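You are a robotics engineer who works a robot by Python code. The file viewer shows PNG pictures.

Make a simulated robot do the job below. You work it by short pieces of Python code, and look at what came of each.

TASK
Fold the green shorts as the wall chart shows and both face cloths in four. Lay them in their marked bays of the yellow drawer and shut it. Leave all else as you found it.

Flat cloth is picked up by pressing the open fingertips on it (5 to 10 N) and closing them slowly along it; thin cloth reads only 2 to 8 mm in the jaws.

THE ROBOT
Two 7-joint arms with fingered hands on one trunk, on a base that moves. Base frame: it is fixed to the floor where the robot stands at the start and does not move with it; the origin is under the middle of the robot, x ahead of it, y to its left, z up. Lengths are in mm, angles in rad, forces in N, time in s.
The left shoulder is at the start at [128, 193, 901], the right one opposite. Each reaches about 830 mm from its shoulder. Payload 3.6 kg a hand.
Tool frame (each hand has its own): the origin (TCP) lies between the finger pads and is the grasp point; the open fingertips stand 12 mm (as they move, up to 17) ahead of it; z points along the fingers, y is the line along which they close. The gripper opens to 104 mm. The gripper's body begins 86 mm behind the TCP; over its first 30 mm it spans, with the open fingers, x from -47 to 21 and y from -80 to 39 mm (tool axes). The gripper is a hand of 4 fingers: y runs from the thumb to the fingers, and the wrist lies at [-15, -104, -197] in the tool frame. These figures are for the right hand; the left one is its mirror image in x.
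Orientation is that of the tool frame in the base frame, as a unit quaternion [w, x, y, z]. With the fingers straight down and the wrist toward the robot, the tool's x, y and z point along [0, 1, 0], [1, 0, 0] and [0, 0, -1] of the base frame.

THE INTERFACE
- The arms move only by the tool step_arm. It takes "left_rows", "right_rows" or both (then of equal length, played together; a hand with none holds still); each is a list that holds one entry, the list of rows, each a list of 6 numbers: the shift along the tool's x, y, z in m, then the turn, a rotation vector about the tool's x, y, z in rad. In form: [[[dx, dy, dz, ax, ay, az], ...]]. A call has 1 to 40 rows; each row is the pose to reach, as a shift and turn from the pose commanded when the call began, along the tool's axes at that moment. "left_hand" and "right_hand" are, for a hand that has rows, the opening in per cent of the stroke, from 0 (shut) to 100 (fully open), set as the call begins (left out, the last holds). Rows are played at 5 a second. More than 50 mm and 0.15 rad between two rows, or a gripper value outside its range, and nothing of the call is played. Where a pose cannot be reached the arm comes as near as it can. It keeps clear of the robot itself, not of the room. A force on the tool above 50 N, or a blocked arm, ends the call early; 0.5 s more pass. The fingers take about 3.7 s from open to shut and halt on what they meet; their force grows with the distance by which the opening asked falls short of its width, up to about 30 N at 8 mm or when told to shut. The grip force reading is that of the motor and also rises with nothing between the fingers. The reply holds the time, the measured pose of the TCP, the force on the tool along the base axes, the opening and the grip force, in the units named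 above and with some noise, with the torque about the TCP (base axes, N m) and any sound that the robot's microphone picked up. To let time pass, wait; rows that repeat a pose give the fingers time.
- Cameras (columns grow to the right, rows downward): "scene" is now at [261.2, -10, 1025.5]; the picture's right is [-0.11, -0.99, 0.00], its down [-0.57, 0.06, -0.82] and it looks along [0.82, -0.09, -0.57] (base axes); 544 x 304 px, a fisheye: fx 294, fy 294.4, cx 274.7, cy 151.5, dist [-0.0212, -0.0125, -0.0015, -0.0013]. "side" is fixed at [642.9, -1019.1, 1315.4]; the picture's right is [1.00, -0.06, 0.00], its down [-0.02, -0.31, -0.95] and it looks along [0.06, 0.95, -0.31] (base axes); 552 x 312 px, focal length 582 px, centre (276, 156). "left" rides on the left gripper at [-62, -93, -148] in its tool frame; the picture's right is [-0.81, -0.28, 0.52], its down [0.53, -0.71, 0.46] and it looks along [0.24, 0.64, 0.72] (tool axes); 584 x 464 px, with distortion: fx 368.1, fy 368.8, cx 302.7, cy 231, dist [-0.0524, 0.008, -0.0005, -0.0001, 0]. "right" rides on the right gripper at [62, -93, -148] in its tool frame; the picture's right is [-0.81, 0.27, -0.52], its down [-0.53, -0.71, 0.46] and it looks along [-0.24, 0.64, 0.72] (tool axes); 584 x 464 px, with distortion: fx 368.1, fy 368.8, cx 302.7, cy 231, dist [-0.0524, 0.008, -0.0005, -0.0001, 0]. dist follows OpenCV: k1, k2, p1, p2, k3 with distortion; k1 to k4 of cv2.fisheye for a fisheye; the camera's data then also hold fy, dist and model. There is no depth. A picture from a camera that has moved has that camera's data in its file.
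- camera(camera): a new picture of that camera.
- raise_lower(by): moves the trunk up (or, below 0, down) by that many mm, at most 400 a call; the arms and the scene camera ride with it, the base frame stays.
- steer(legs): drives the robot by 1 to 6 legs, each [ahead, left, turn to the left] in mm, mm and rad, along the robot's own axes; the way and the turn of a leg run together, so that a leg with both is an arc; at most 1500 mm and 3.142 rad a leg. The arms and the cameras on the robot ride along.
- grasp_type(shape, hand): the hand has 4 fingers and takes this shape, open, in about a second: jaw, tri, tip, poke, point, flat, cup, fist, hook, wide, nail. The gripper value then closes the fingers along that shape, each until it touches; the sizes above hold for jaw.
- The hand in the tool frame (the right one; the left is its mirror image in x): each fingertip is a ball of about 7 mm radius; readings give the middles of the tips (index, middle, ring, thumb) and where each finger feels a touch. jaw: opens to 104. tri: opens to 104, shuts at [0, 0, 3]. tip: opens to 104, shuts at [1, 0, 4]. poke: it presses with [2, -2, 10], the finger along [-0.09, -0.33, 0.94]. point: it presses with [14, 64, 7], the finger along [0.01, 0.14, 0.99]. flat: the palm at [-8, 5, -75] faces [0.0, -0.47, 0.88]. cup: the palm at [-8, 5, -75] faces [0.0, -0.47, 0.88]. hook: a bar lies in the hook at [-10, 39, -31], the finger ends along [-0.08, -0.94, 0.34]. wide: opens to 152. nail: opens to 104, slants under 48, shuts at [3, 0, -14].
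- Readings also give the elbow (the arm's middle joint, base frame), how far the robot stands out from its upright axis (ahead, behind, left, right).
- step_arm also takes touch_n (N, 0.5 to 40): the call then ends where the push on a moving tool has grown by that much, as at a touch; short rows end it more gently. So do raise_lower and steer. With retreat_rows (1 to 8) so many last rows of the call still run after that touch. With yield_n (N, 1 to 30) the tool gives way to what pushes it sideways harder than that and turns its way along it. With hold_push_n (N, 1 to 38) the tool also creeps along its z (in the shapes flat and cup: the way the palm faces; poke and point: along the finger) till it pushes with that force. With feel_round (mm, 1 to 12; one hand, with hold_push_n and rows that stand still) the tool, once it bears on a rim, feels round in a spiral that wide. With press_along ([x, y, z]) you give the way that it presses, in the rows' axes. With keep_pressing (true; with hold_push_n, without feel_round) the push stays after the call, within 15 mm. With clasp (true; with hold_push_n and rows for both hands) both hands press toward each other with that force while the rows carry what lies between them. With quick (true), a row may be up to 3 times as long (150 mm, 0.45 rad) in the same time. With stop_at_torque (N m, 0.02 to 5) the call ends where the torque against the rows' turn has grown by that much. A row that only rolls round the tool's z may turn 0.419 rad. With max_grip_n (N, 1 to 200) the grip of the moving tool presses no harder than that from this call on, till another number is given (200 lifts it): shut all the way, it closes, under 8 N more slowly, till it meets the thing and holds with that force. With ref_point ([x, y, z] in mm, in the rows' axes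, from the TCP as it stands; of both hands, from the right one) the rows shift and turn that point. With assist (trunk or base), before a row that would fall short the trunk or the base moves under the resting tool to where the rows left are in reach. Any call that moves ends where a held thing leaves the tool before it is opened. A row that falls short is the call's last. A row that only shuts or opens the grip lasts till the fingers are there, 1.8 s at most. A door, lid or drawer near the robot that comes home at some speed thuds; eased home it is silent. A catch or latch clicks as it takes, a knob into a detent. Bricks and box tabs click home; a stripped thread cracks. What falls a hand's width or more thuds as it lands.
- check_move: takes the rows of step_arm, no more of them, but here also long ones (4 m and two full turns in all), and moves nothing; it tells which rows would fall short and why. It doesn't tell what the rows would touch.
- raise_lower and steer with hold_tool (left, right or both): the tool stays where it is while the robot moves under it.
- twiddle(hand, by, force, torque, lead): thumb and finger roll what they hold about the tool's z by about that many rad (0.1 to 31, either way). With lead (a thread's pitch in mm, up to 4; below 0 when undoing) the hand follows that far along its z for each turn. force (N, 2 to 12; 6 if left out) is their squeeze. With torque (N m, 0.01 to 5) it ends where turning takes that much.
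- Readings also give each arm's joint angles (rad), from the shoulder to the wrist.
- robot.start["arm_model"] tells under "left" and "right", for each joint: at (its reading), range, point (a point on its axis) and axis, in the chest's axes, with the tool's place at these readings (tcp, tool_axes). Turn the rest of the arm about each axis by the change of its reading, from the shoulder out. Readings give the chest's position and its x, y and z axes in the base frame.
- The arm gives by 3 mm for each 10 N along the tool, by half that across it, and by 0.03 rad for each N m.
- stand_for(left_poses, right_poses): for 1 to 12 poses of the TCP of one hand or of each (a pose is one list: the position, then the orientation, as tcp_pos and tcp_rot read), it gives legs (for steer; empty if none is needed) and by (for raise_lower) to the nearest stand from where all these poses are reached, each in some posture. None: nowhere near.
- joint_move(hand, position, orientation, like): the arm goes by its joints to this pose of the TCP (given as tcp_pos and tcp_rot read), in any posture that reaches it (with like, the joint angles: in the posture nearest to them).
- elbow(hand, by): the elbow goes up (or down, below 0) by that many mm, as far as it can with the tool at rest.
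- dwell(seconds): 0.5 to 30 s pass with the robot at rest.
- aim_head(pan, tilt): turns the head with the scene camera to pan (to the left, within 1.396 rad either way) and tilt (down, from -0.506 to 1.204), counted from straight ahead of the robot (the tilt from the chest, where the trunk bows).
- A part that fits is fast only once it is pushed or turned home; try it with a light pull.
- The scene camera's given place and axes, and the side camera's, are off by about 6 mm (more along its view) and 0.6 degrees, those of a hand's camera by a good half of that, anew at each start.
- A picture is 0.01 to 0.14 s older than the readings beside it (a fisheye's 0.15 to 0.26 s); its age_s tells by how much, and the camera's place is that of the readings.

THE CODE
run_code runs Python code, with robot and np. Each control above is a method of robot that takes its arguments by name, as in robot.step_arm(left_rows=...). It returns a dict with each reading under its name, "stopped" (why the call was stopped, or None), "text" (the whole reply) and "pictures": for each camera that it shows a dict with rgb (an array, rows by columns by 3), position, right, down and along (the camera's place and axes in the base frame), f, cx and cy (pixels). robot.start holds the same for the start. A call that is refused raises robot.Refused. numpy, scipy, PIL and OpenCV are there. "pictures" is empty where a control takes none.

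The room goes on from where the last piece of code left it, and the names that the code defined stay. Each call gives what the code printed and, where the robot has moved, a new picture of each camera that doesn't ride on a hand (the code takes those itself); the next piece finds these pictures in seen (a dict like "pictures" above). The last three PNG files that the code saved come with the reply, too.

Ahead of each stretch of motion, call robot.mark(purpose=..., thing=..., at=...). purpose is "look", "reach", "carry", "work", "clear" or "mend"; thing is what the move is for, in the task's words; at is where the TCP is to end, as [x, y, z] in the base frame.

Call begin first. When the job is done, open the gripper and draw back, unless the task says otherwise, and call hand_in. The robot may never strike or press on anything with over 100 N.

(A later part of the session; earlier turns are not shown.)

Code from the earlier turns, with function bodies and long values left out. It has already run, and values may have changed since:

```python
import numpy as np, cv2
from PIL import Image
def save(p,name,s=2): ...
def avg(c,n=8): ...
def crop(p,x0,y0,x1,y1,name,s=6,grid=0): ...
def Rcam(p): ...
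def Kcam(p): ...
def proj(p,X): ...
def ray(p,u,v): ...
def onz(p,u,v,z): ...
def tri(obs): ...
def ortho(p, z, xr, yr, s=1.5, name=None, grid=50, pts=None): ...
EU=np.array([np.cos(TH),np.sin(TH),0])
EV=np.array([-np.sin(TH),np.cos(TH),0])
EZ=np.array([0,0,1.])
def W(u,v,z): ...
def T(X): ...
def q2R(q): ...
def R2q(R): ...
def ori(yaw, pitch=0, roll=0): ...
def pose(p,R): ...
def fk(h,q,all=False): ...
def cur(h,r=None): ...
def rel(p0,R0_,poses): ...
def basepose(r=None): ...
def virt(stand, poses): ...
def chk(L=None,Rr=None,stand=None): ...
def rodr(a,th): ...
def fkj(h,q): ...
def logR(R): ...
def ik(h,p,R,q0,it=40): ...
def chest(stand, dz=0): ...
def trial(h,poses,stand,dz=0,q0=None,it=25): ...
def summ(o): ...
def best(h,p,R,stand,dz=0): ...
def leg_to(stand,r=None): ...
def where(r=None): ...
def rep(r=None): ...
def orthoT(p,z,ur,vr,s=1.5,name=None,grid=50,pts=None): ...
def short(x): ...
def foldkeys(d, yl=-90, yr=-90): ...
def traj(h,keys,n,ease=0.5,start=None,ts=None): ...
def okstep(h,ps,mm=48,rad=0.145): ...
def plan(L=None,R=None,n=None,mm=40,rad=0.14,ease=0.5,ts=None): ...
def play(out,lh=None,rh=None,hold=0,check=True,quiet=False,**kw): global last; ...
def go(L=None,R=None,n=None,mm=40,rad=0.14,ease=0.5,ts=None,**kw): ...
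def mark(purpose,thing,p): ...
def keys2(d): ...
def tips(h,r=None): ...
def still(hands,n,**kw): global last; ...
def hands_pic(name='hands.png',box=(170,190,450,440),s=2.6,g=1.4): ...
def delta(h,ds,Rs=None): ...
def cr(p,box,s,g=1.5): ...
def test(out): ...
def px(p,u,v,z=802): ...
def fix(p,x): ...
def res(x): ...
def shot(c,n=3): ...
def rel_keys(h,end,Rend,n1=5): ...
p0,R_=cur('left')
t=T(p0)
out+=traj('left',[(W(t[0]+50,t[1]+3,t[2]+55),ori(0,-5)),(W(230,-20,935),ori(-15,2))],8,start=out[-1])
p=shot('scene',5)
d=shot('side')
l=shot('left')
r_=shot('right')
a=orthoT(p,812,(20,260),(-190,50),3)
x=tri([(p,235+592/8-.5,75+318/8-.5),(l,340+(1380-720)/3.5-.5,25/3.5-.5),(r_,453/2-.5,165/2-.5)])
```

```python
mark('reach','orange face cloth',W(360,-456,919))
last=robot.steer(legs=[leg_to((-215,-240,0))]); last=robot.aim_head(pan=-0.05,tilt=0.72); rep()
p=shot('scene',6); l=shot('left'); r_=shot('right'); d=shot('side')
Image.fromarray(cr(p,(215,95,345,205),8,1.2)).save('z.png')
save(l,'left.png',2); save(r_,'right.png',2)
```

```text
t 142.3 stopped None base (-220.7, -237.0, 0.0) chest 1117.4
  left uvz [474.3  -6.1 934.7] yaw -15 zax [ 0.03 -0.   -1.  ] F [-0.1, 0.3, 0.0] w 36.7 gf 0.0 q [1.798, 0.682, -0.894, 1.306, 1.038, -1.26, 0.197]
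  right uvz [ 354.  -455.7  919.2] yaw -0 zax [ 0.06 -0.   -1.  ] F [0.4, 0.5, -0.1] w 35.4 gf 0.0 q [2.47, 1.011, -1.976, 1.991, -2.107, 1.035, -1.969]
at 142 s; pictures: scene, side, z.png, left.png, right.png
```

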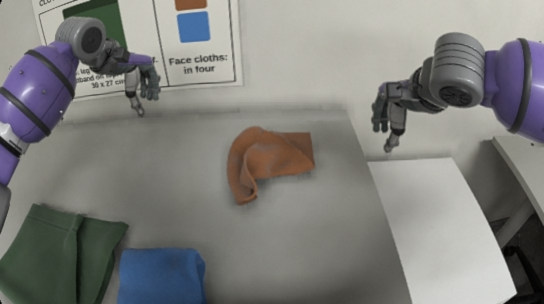

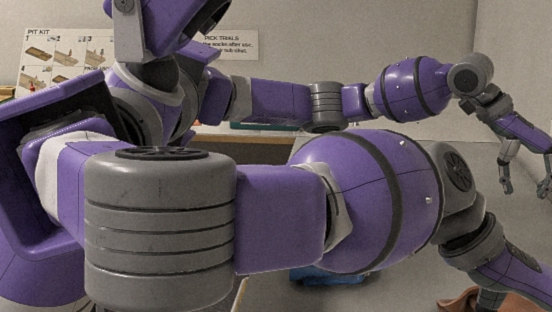

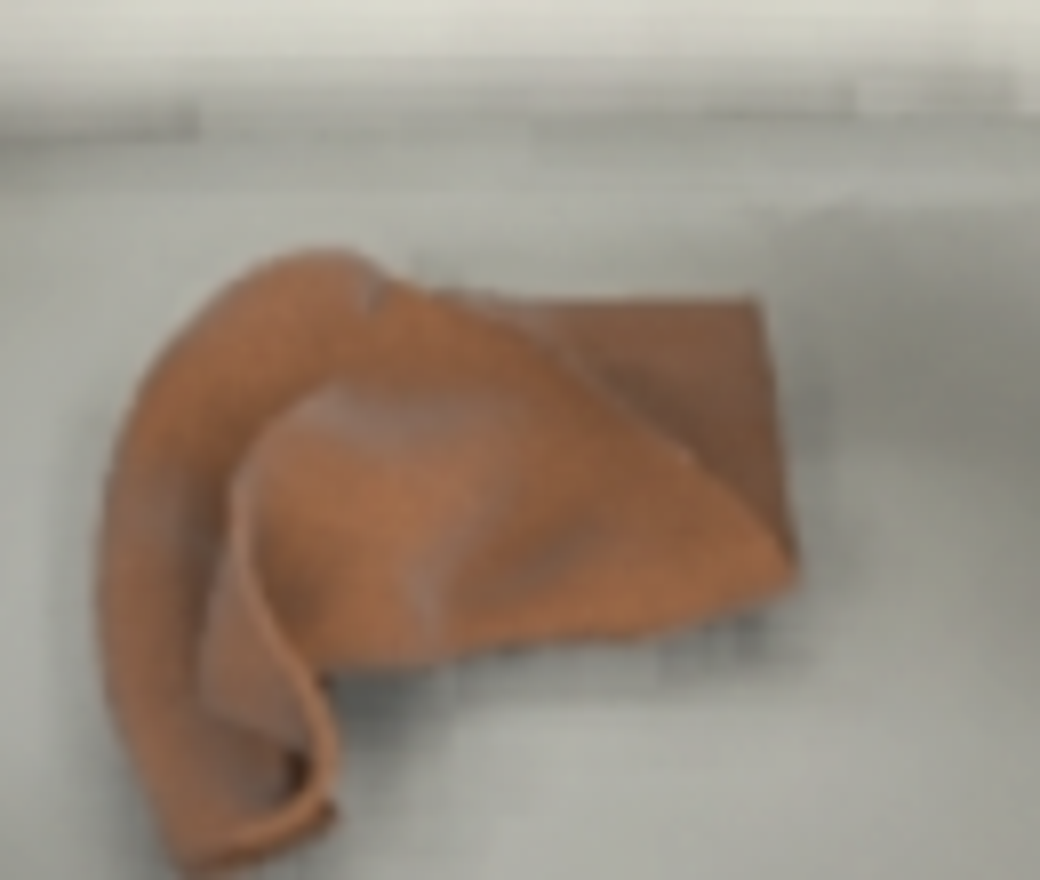

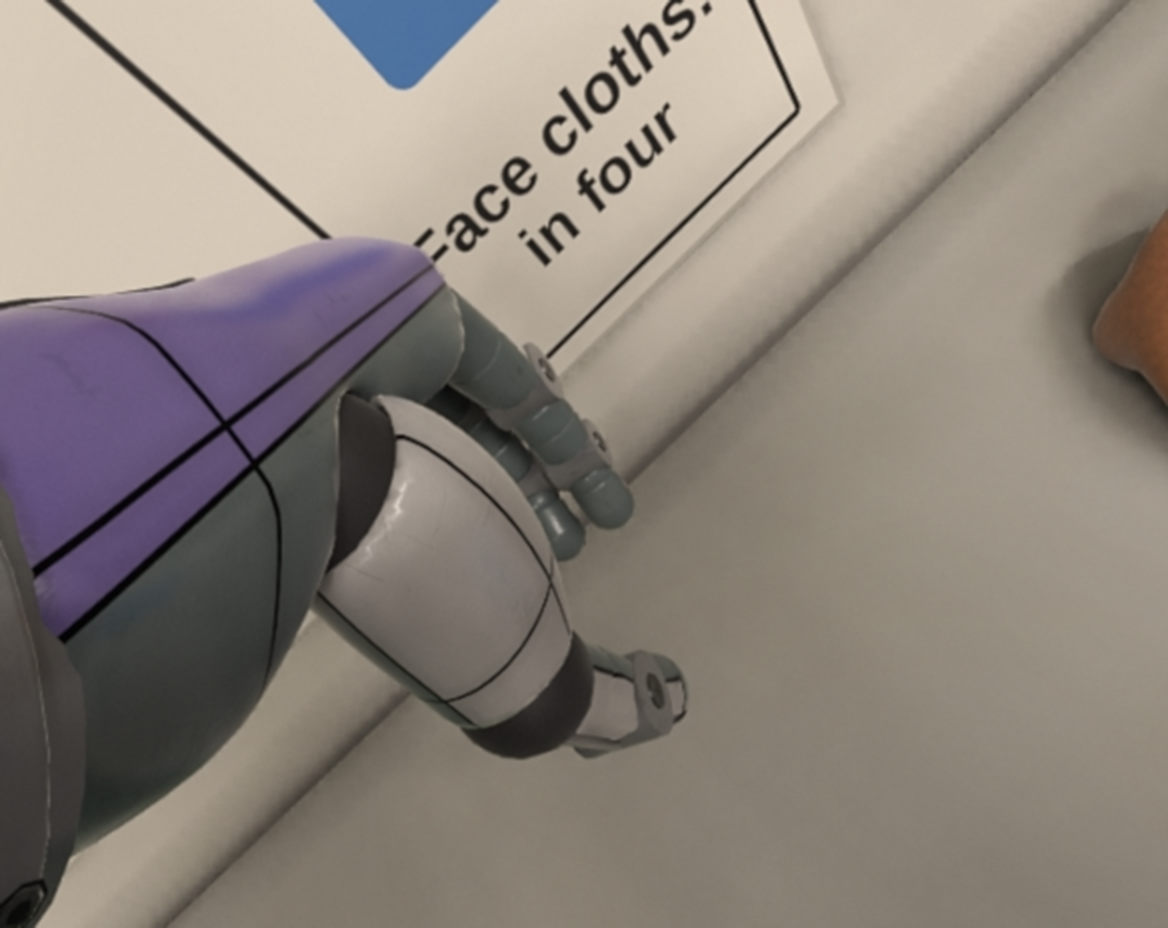

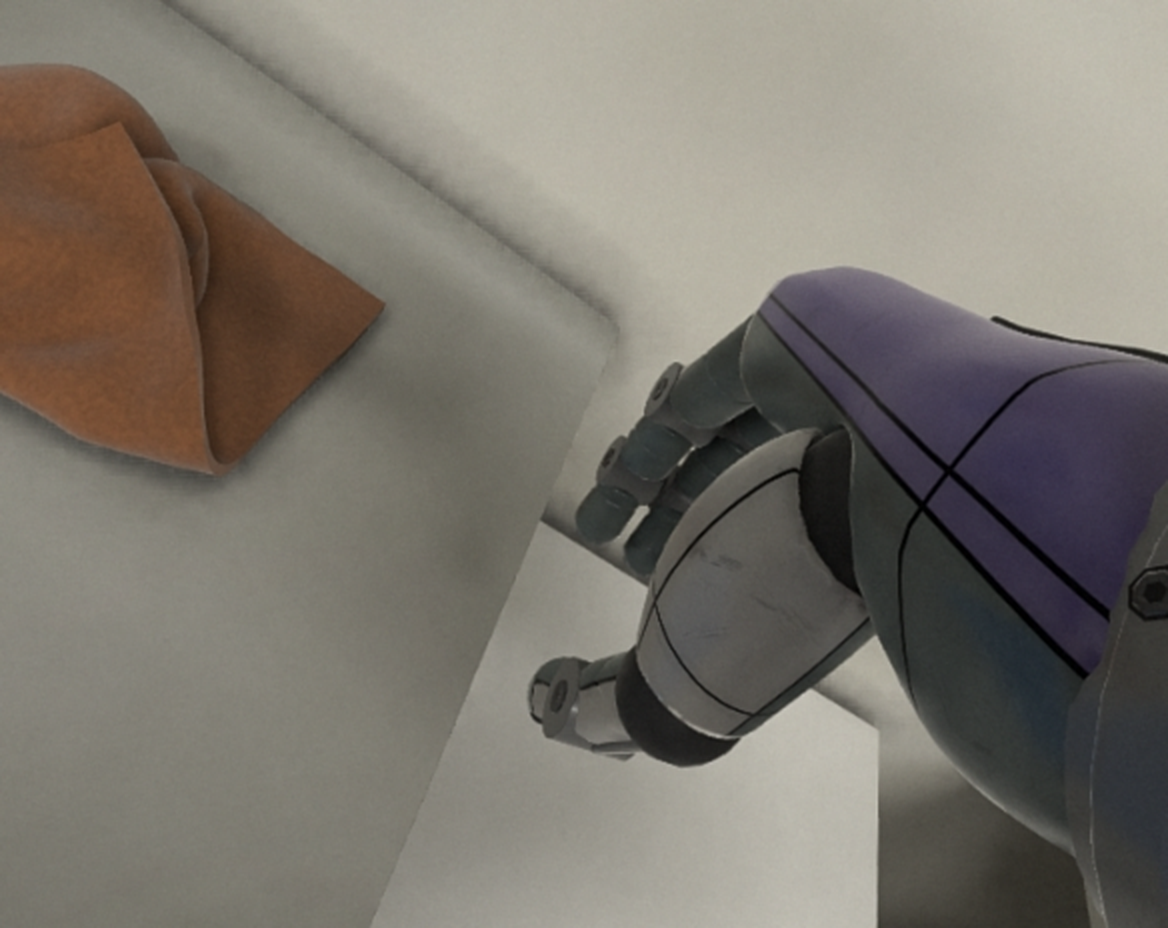

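```python
r_=shot('right',8)
Image.fromarray(cr(r_,(0,20,210,250),4.5,1.5)).save('z.png')
x=tri([(p,215+393/8-.5,95+282/8-.5),(r_,121/2-.5,122/2-.5)]); print('C1',T(x[0]),x[1])
x=tri([(p,215+760/8-.5,95+298/8-.5),(r_,385/2-.5,304/2-.5)]); print('C2',T(x[0]),x[1])
x=tri([(p,215+325/8-.5,95+248/8-.5),(r_,80/2-.5,66/2-.5)]); print('back roll',T(x[0]),x[1])
# epipolar curves for points in right image drawn on the scene picture
im=cr(p,(215,95,345,205),8,1.3).copy()
for (a,b),col in (((160,190),(255,255,0)),((188,260),(0,255,255)),((170,160),(0,255,0)),((205,235),(255,0,255))):
    for z in range(800,870,10):
        q=proj(p,onz(r_,a/2-.5,b/2-.5,z))[0]; c_=(int((q[0]+.5-215)*8),int((q[1]+.5-95)*8))
        cv2.circle(im,c_,2,col,-1); cv2.putText(im,str(z-800),(c_[0]+3,c_[1]-3),0,0.35,col,1)
Image.fromarray(im).save('z2.png')
```

```text
C1 [ 473.5 -244.9  849.8] [0.5, 0.5]
C2 [ 513.4 -351.6  808.5] [0.8, 0.8]
back roll [ 474.5 -227.4  860.9] [0.8, 0.8]
at 142 s; pictures: z.png, z2.png
```

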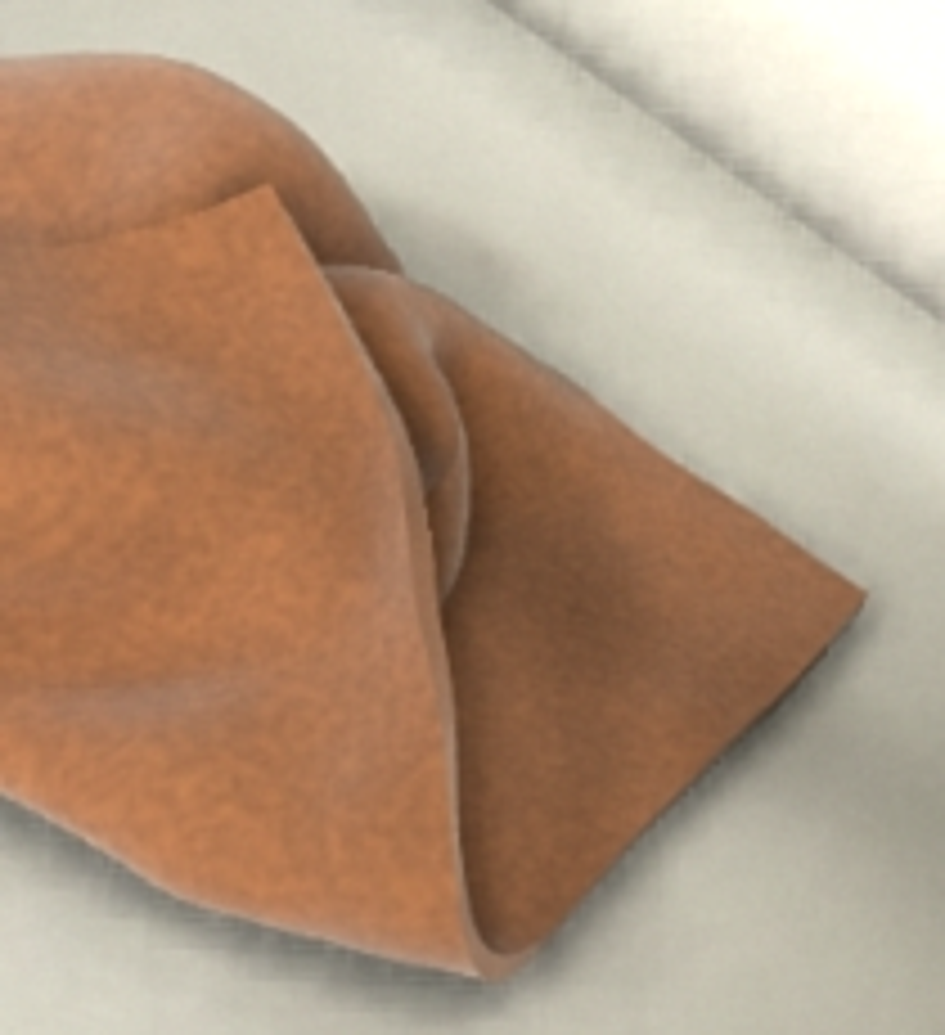

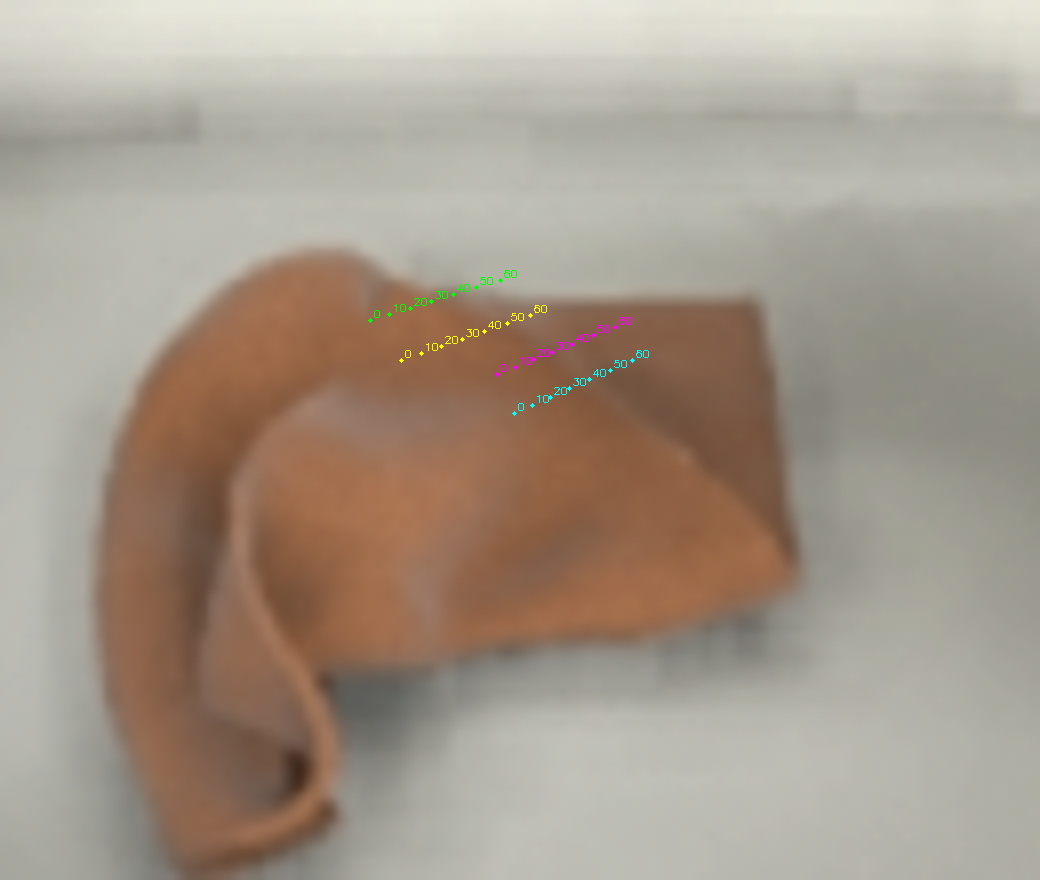

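```python
mark('reach','orange face cloth',W(491,-325,814))
x=go(R=[(W(475,-350,885),ori(-38,0)),(W(492,-326,850),ori(-45,0)),(W(491,-325,821),ori(-45,0))],rh=30,n=11)
if x:
    still(['right'],6,hold_push_n=7)
    print(last['right_ft_torque']); print(tips('right'))
    r_=shot('right'); a=cr(r_,(100,200,450,464),2,1.4)
    if last['right_ft_force'][2]>4.5:
        mark('work','orange face cloth',W(491,-325,814))
        still(['right'],7,hold_push_n=7,right_hand=0,max_grip_n=16)
        print(tips('right'))
    r_=shot('right'); Image.fromarray(np.hstack([a,cr(r_,(100,200,450,464),2,1.4)])).save('z.png')
```

```text
t 145.1 stopped None base (-220.7, -237.0, 0.0) chest 1117.4
  left uvz [474.2  -6.2 934.9] yaw -15 zax [ 0.03 -0.   -1.  ] F [0.0, -0.1, -0.1] w 36.7 gf 0.0 q [1.798, 0.682, -0.894, 1.306, 1.038, -1.26, 0.197]
  right uvz [ 491.1 -325.2  821.3] yaw -45 zax [-0.  0. -1.] F [0.0, 0.2, -0.1] w 32.0 gf 0.0 q [2.107, 0.068, -1.913, 0.813, -2.016, 1.319, -1.459]
t 146.6 stopped None base (-220.7, -237.0, 0.0) chest 1117.4
  left uvz [473.7  -6.  935. ] yaw -15 zax [ 0.03 -0.   -1.  ] F [0.0, -0.1, -0.1] w 36.7 gf 0.0 q [1.796, 0.682, -0.894, 1.306, 1.038, -1.26, 0.197]
  right uvz [ 491.  -324.9  813.9] yaw -45 zax [ 0.  0. -1.] F [0.0, 0.0, 8.3] w 28.9 gf 0.1 q [2.093, 0.063, -1.918, 0.801, -2.025, 1.306, -1.452]
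[0.0, -0.03, 0.01]
[[ 510.5 -336.1  810.2]
 [ 498.5 -348.5  810.1]
 [ 488.1 -361.8  813.9]
 [ 474.6 -308.8  810.2]]
t 149.8 stopped None base (-220.7, -237.0, 0.0) chest 1117.4
  left uvz [473.6  -6.  935.2] yaw -15 zax [ 0.03 -0.   -1.  ] F [0.0, -0.2, -0.2] w 36.7 gf 0.0 q [1.796, 0.682, -0.894, 1.306, 1.038, -1.26, 0.197]
  right uvz [ 490.5 -324.2  813.3] yaw -45 zax [ 0.  0. -1.] F [-1.0, 0.6, 7.2] w 0.0 gf 16.0 q [2.091, 0.059, -1.916, 0.796, -2.023, 1.307, -1.456]
[[ 494.  -315.2  810.8]
 [ 486.1 -335.2  809. ]
 [ 470.  -343.5  813.2]
 [ 484.9 -318.6  810.6]]
at 150 s; pictures: scene, side, z.png
```

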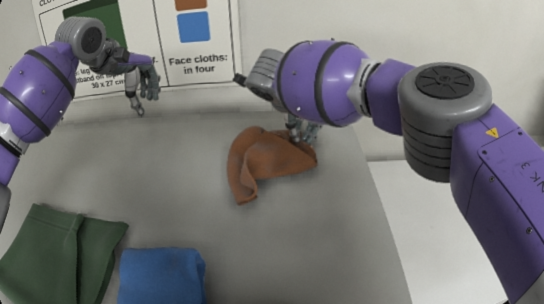

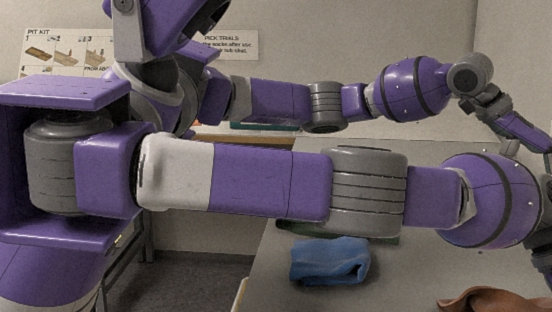

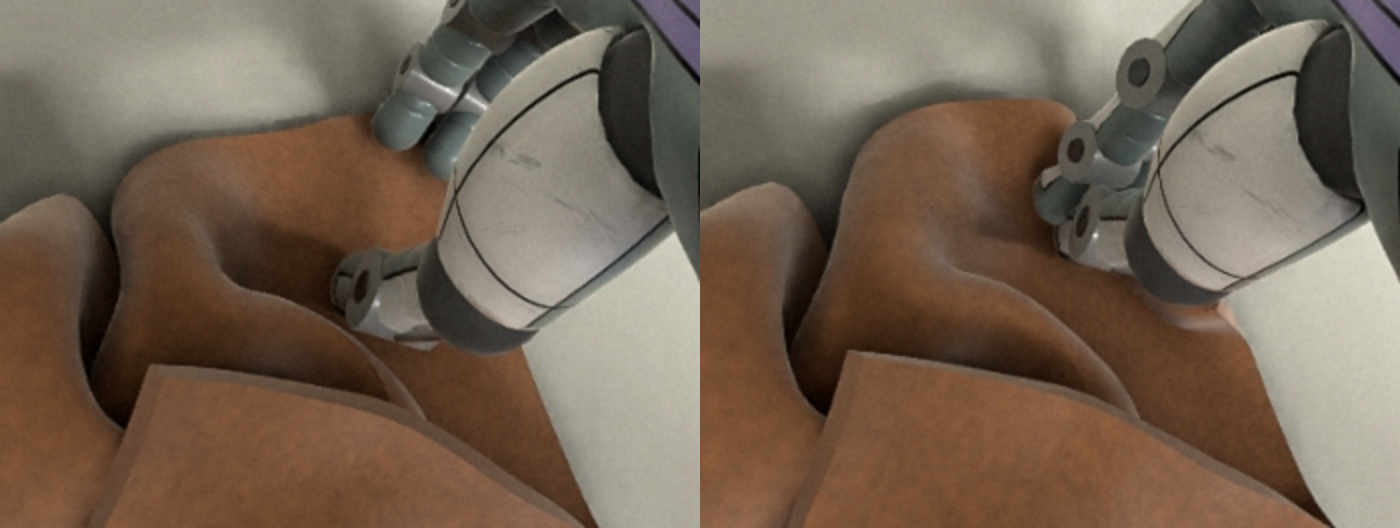

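```python
mark('work','orange face cloth',W(488,-324,860))
x=go(R=[(W(488,-324,858),ori(-45,0))],n=4)
r_=shot('right'); p=shot('scene')
Image.fromarray(np.hstack([cr(r_,(100,200,450,464),2,1.4),cr(p,(215,95,347,183),6,1.2)])).save('z.png'); print(last['right_fingertips'])
```

```text
t 151.1 stopped None base (-220.7, -237.0, 0.0) chest 1117.4
  left uvz [474.3  -6.1 934.8] yaw -15 zax [ 0.03 -0.   -1.  ] F [-0.2, 0.1, -0.4] w 36.7 gf 0.0 q [1.798, 0.682, -0.894, 1.306, 1.038, -1.26, 0.197]
  right uvz [ 488.5 -324.9  854.6] yaw -45 zax [ 0.  0. -1.] F [-0.2, 0.2, -0.3] w 0.0 gf 16.0 q [2.169, 0.098, -1.894, 0.883, -1.995, 1.374, -1.461]
[[8.9, -3.9, 2.5], [-10.9, 4.7, 4.3], [-28.1, -0.8, 0.0], [0.0, -7.9, 2.7]]
at 151 s; pictures: scene, side, z.png
```

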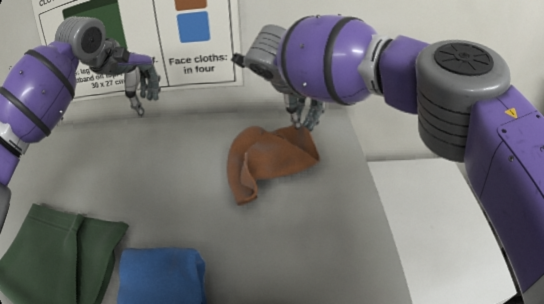

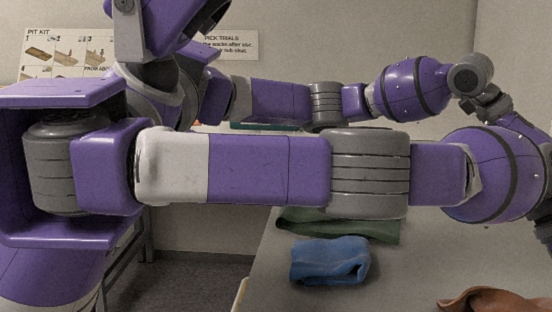

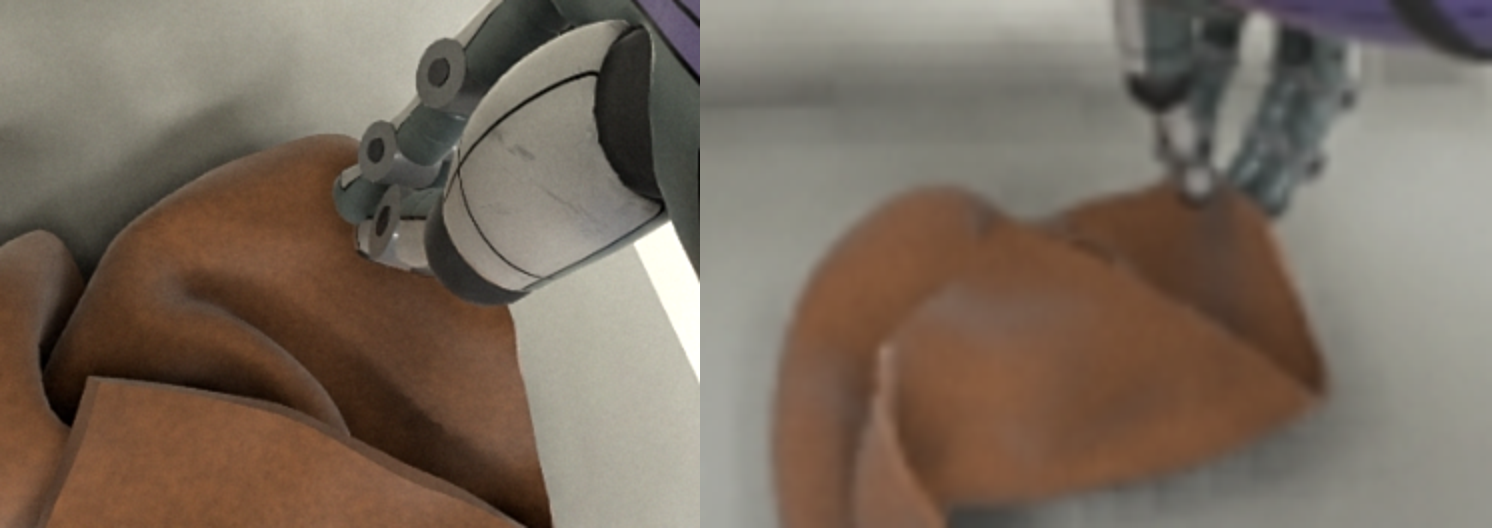

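```python
mark('work','orange face cloth',W(380,-300,1135))
x=go(R=[(W(470,-320,950),ori(-40,8)),(W(420,-308,1060),ori(-25,22)),(W(380,-300,1135),ori(-15,32))],n=18)
r_=shot('right'); p=shot('scene'); d=shot('side')
save(p,'scene.png',2.5); save(r_,'right.png',1.5); save(d,'side.png',2.5)
```

```text
t 155.2 stopped None base (-220.7, -237.0, 0.0) chest 1116.6
  left uvz [474.3  -6.1 934.9] yaw -15 zax [ 0.03 -0.   -1.  ] F [0.0, -0.1, -0.2] w 36.7 gf 0.0 q [1.799, 0.682, -0.892, 1.306, 1.038, -1.262, 0.197]
  right uvz [ 380.6 -299.3 1135.2] yaw -15 zax [ 0.51 -0.14 -0.85] F [0.5, 0.8, -0.7] w 0.0 gf 15.7 q [2.724, 0.452, -1.777, 1.918, -2.244, 1.602, -1.447]
at 156 s; pictures: scene, side, scene.png, right.png, side.png
```

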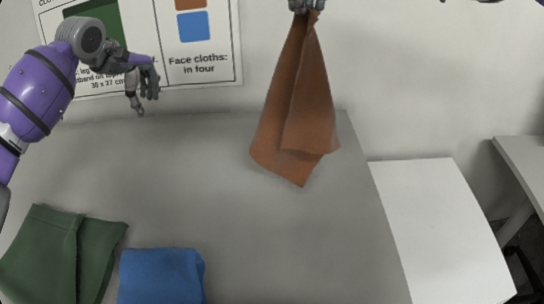

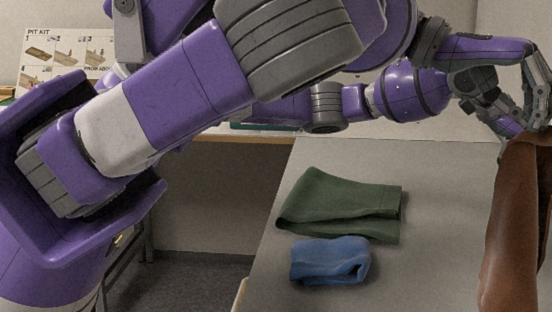

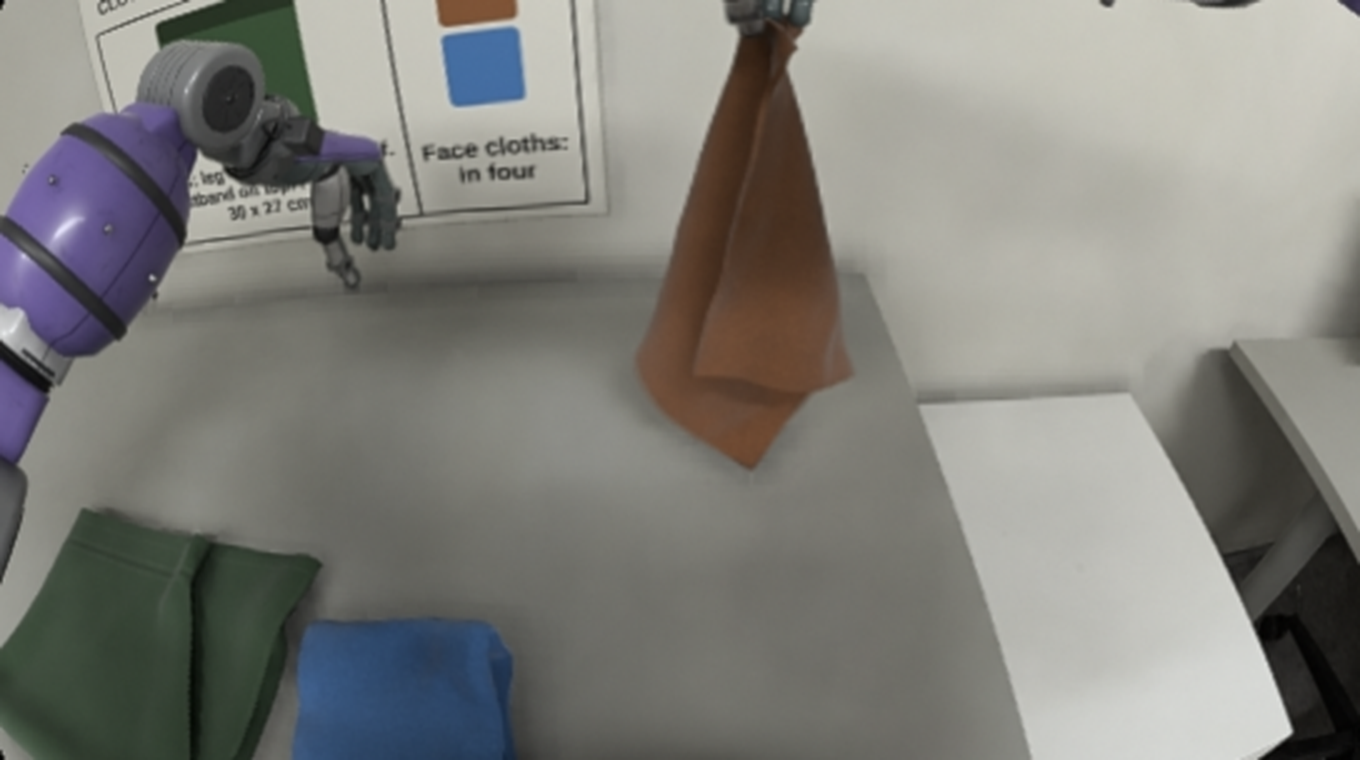

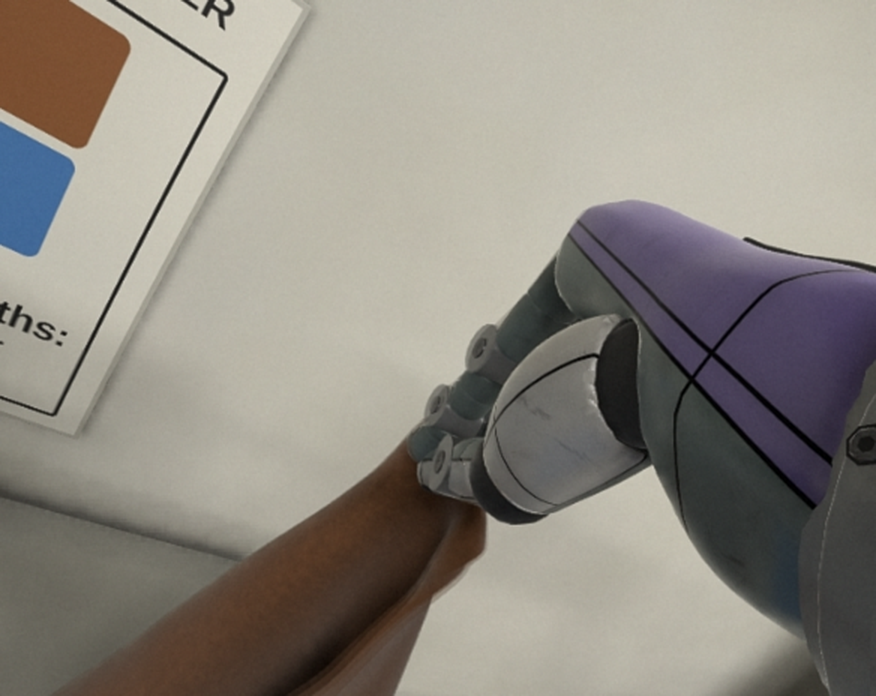

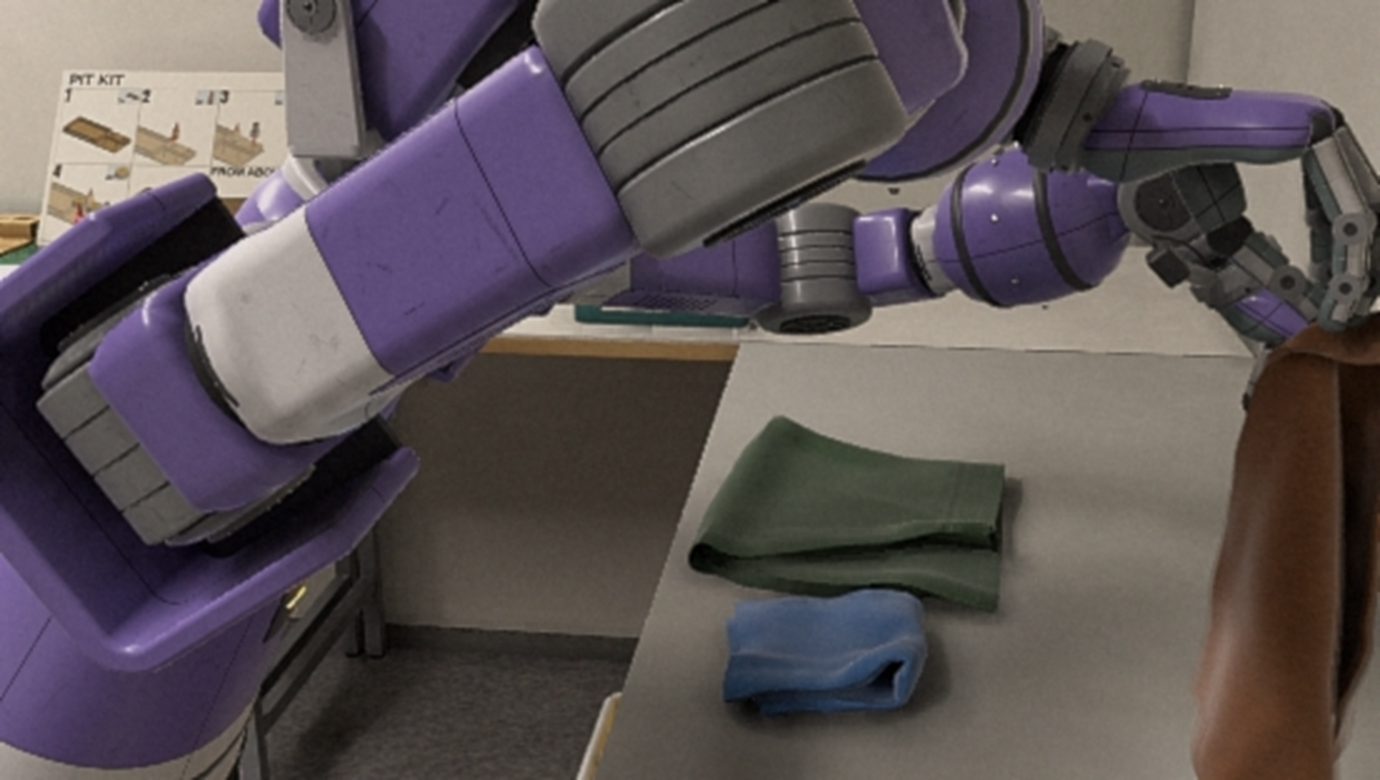

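```python
p=shot('scene')
pr=cur('right')[0]
dd=ray(p,277-.5,149.6-.5); o=p['position']
for t in range(420,540,15):
    X=o+t*dd; print(t,T(X),round(np.linalg.norm(X-pr)))
print(T(onz(p,300.3,186.7,802)),T(onz(p,300.3,186.7,815)))
print(ori(0,0,50).T@np.array([EU,EV,EZ]).T)
for roll in (40,55,70,-40,-55):
    for yaw,pit in ((0,0),(0,20),(-20,10)):
        R_=ori(yaw,pit,roll); z=R_[:,2]
        print(roll,yaw,pit,np.round([z@EU,z@EV,z[2]],2),test(plan(L=[(W(340,-160,945),R_),(W(340,-270,910),R_)],n=20))[:100])
Image.fromarray(cr(p,(230,0,370,200),5,1.3)).save('z.png')
```

```text
420 [ 293.8 -262.6  951.9] 206
435 [ 305.1 -263.1  942. ] 211
450 [ 316.3 -263.7  932.1] 216
465 [ 327.6 -264.3  922.2] 222
480 [ 338.8 -264.9  912.3] 229
495 [ 350.1 -265.5  902.4] 237
510 [ 361.4 -266.   892.5] 246
525 [ 372.6 -266.6  882.6] 255
[ 351.8 -311.4  802. ] [ 340.4 -309.4  815. ]
[[-0.    0.64  0.77]
 [ 1.    0.    0.  ]
 [-0.    0.77 -0.64]]
40 0 0 [-0.    0.64 -0.77] OK
40 0 20 [ 0.26  0.64 -0.72] OK
40 -20 10 [ 0.34  0.56 -0.75] OK
55 0 0 [-0.    0.82 -0.57] OK
55 0 20 [ 0.2   0.82 -0.54] OK
55 -20 10 [ 0.37  0.74 -0.56] OK
70 0 0 [-0.    0.94 -0.34] left hand would fall short: row 20 (row 20: the arm would meet the robot's body; short by 15.0 mm an
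70 0 20 [ 0.12  0.94 -0.32] OK
70 -20 10 [ 0.38  0.86 -0.34] OK
-40 0 0 [ 0.   -0.64 -0.77] OK
-40 0 20 [ 0.26 -0.64 -0.72] OK
-40 -20 10 [-0.09 -0.65 -0.75] OK
-55 0 0 [ 0.   -0.82 -0.57] OK
-55 0 20 [ 0.2  -0.82 -0.54] OK
-55 -20 10 [-0.19 -0.8  -0.56] OK
at 161 s; pictures: scene, side, z.png
```

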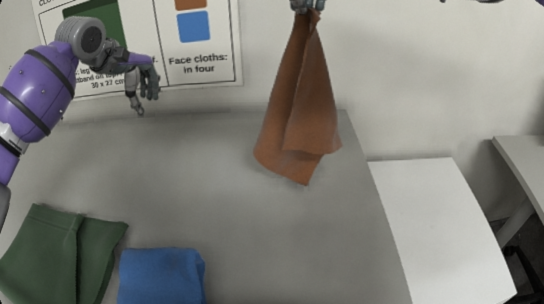

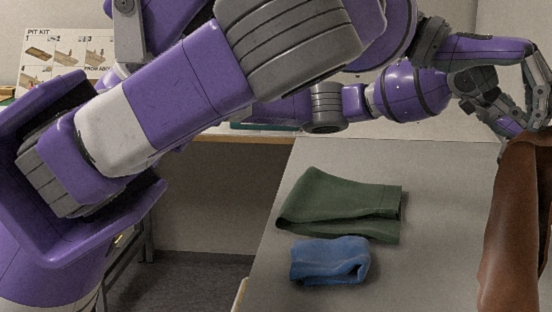

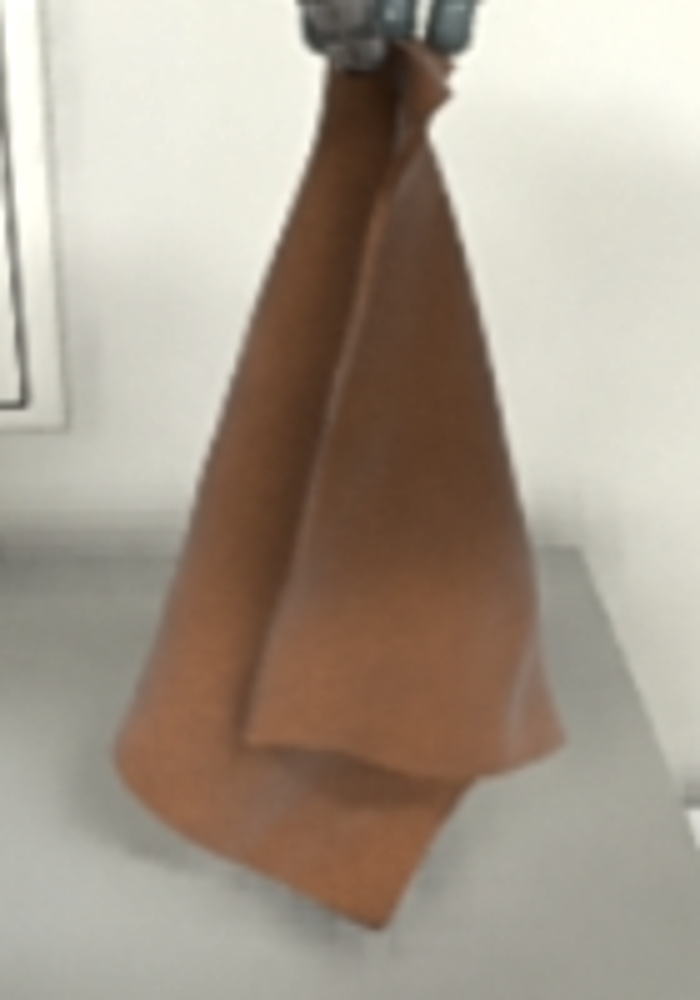

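```python
mark('reach','orange face cloth',W(335,-175,950))
x=go(L=[(W(335,-175,950),ori(0,5,-58))],lh=40)
l=shot('left',2); p=shot('scene',2); print(tips('left'))
save(l,'left.png',2); Image.fromarray(cr(p,(170,0,370,200),5,1.3)).save('z.png')
```

```text
t 163.6 stopped None base (-220.7, -237.0, 0.0) chest 1117.8
  left uvz [ 334.5 -175.3  950.7] yaw 0 zax [ 0.05 -0.85 -0.53] F [0.0, -0.1, -0.1] w 40.9 gf 0.1 q [1.148, 0.817, -0.553, 2.028, 1.119, -0.773, 1.089]
  right uvz [ 380.9 -299.4 1134.9] yaw -15 zax [ 0.51 -0.14 -0.85] F [0.4, 0.9, -0.9] w 0.0 gf 16.5 q [2.723, 0.452, -1.778, 1.918, -2.246, 1.6, -1.445]
[[ 361.7 -181.9  955.5]
 [ 363.  -172.8  942.1]
 [ 364.9 -159.8  928.8]
 [ 306.  -178.9  945.8]]
at 164 s; pictures: scene, side, left.png, z.png
```

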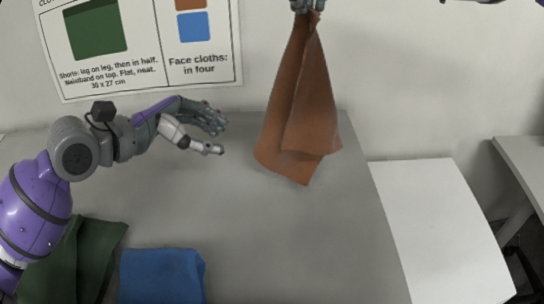

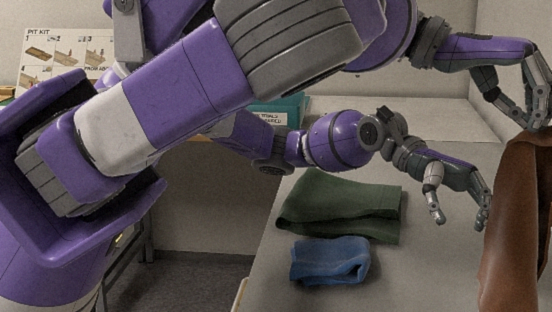

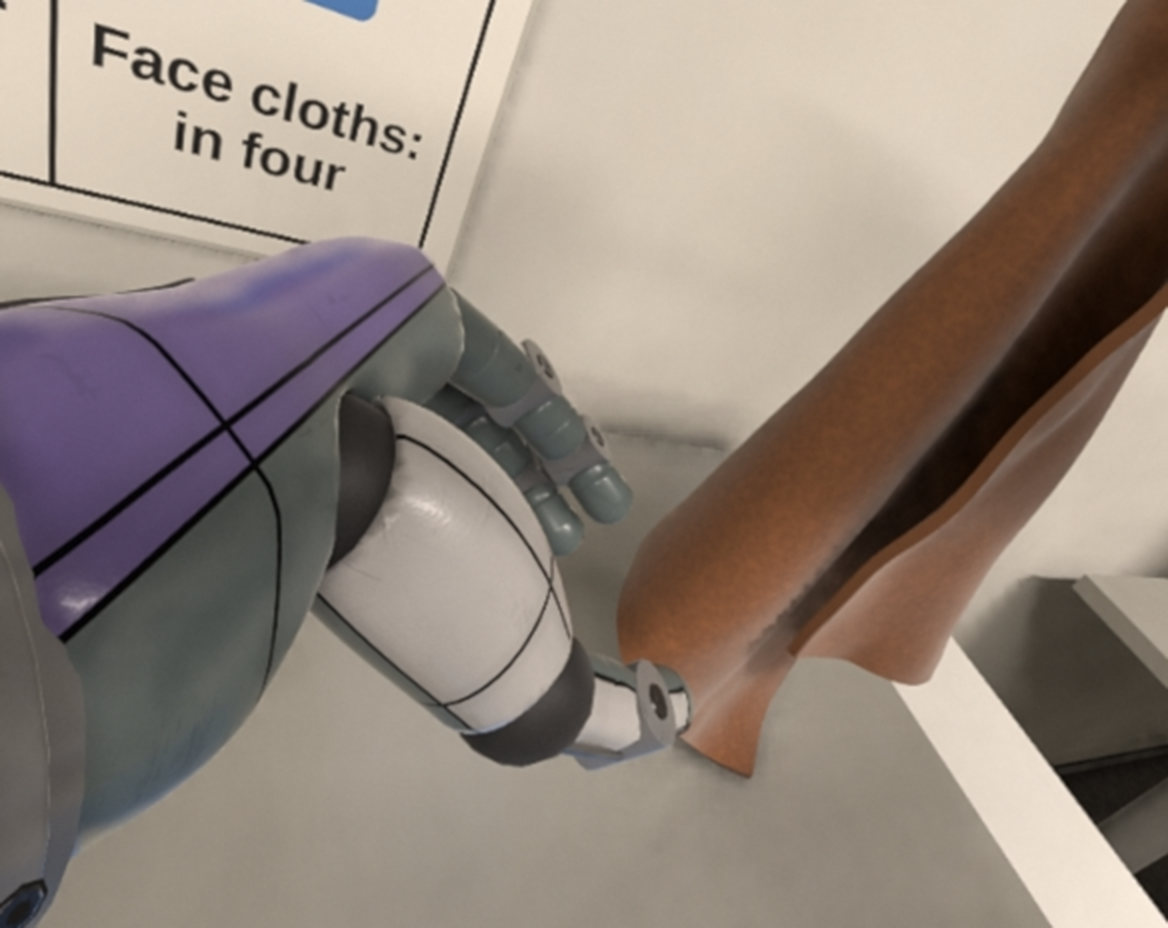

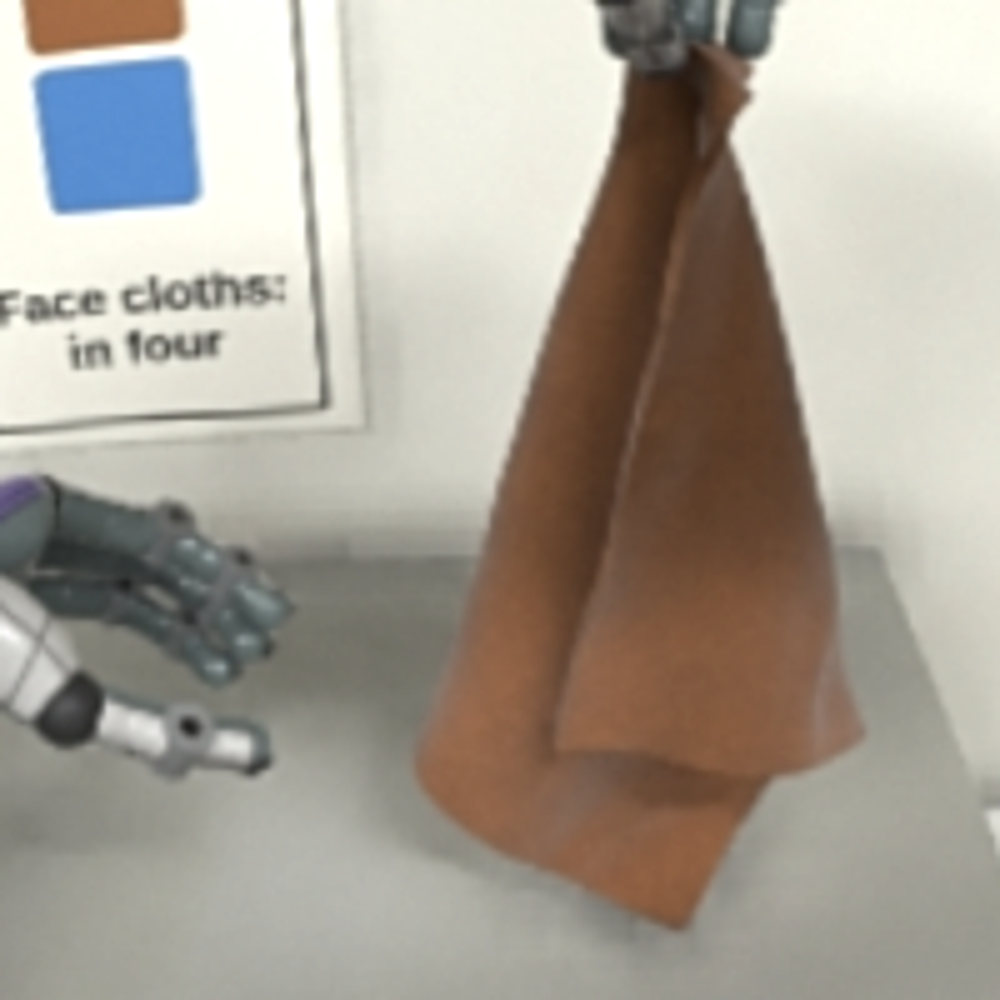

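```python
def epi(pa,ua,va,pb,curve):
    # point in picture a lying on a curve (polyline) in picture b
    best_=None; c=np.array(curve,float); cs=np.vstack([np.linspace(c[i],c[i+1],30) for i in range(len(c)-1)])
    dd=ray(pa,ua,va); Xs=pa['position']+np.outer(np.arange(120,800,1.),dd); q=proj(pb,Xs)
    Dm=np.linalg.norm(q[:,None]-cs[None],axis=2); i=np.unravel_index(Dm.argmin(),Dm.shape)[0]
    return T(Xs[i]),round(Dm.min(),1)
def sp(x,y): return (170+x/5-.5,y/5-.5)
def lp(x,y): return (x/2-.5,y/2-.5)
for nm,a,b in (('C1',(556,750),(790,653)),('C3',(683,928),(750,776))):
    x=tri([(p,*sp(*a)),(l,*lp(*b))]); print(nm,T(x[0]),x[1])
edge=[sp(556,750),sp(570,670),sp(605,550),sp(625,450),sp(660,300),sp(690,180)]
for b in ((830,605),(880,553),(940,510),(1020,420)): print('edge',epi(l,*lp(*b),p,edge))
bot=[sp(556,750),sp(630,752),sp(690,770),sp(750,776),sp(810,765),sp(865,735)]
for b in ((840,658),(880,676),(920,684)): print('bottom',epi(l,*lp(*b),p,bot))
low=[sp(415,770),sp(440,815),sp(500,850),sp(600,890),sp(683,928)]
for b in ((620,630),(685,740)): print('low edge',epi(l,*lp(*b),p,low))
```

```text
C1 [ 346.7 -272.4  905.7] [0.5, 0.5]
C3 [ 351.9 -322.2  804.9] [1.2, 1.2]
edge (array([ 349.3, -275.7,  929.9]), np.float64(0.2))
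edge (array([ 351. , -281.3,  954.3]), np.float64(0.4))
edge (array([ 347.3, -285.7,  978.1]), np.float64(0.2))
edge (array([ 349.7, -291.1, 1013.3]), np.float64(0.3))
bottom (array([ 370.5, -344.9,  867.9]), np.float64(0.0))
bottom (array([ 324.2, -286. ,  923.7]), np.float64(0.1))
bottom (array([ 332.5, -333. ,  903.5]), np.float64(0.1))
low edge (array([ 377.8, -225.4,  880.3]), np.float64(4.2))
low edge (array([ 385.9, -314.3,  778.7]), np.float64(0.0))
at 164 s; pictures: none, as the robot has not moved
```

```python
mark('reach','orange face cloth',W(346,-296,929))
Rg=ori(0,16,-58)
x=go(L=[(W(340,-245,948),Rg),(W(346,-296,929),Rg)],lh=32,n=10)
l=shot('left',2); p=shot('scene',2); print(tips('left'))
Image.fromarray(np.hstack([cr(l,(200,150,480,430),3,1.3),cr(p,(230,80,350,200),7,1.3)])).save('z.png')
```

```text
t 166.3 stopped None base (-220.7, -237.0, 0.0) chest 1117.7
  left uvz [ 346.1 -295.6  927.9] yaw 0 zax [ 0.14 -0.85 -0.51] F [0.0, 0.5, 0.3] w 34.6 gf 0.1 q [1.117, 0.442, -0.67, 1.963, 0.611, -0.74, 1.143]
  right uvz [ 380.9 -299.4 1134.8] yaw -15 zax [ 0.51 -0.14 -0.85] F [0.3, 0.7, -1.0] w 0.0 gf 16.0 q [2.723, 0.45, -1.778, 1.918, -2.246, 1.6, -1.445]
[[ 368.6 -302.1  937.3]
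 [ 372.5 -293.2  922.3]
 [ 376.9 -281.   911.3]
 [ 322.5 -297.7  919.4]]
at 167 s; pictures: scene, side, z.png
```

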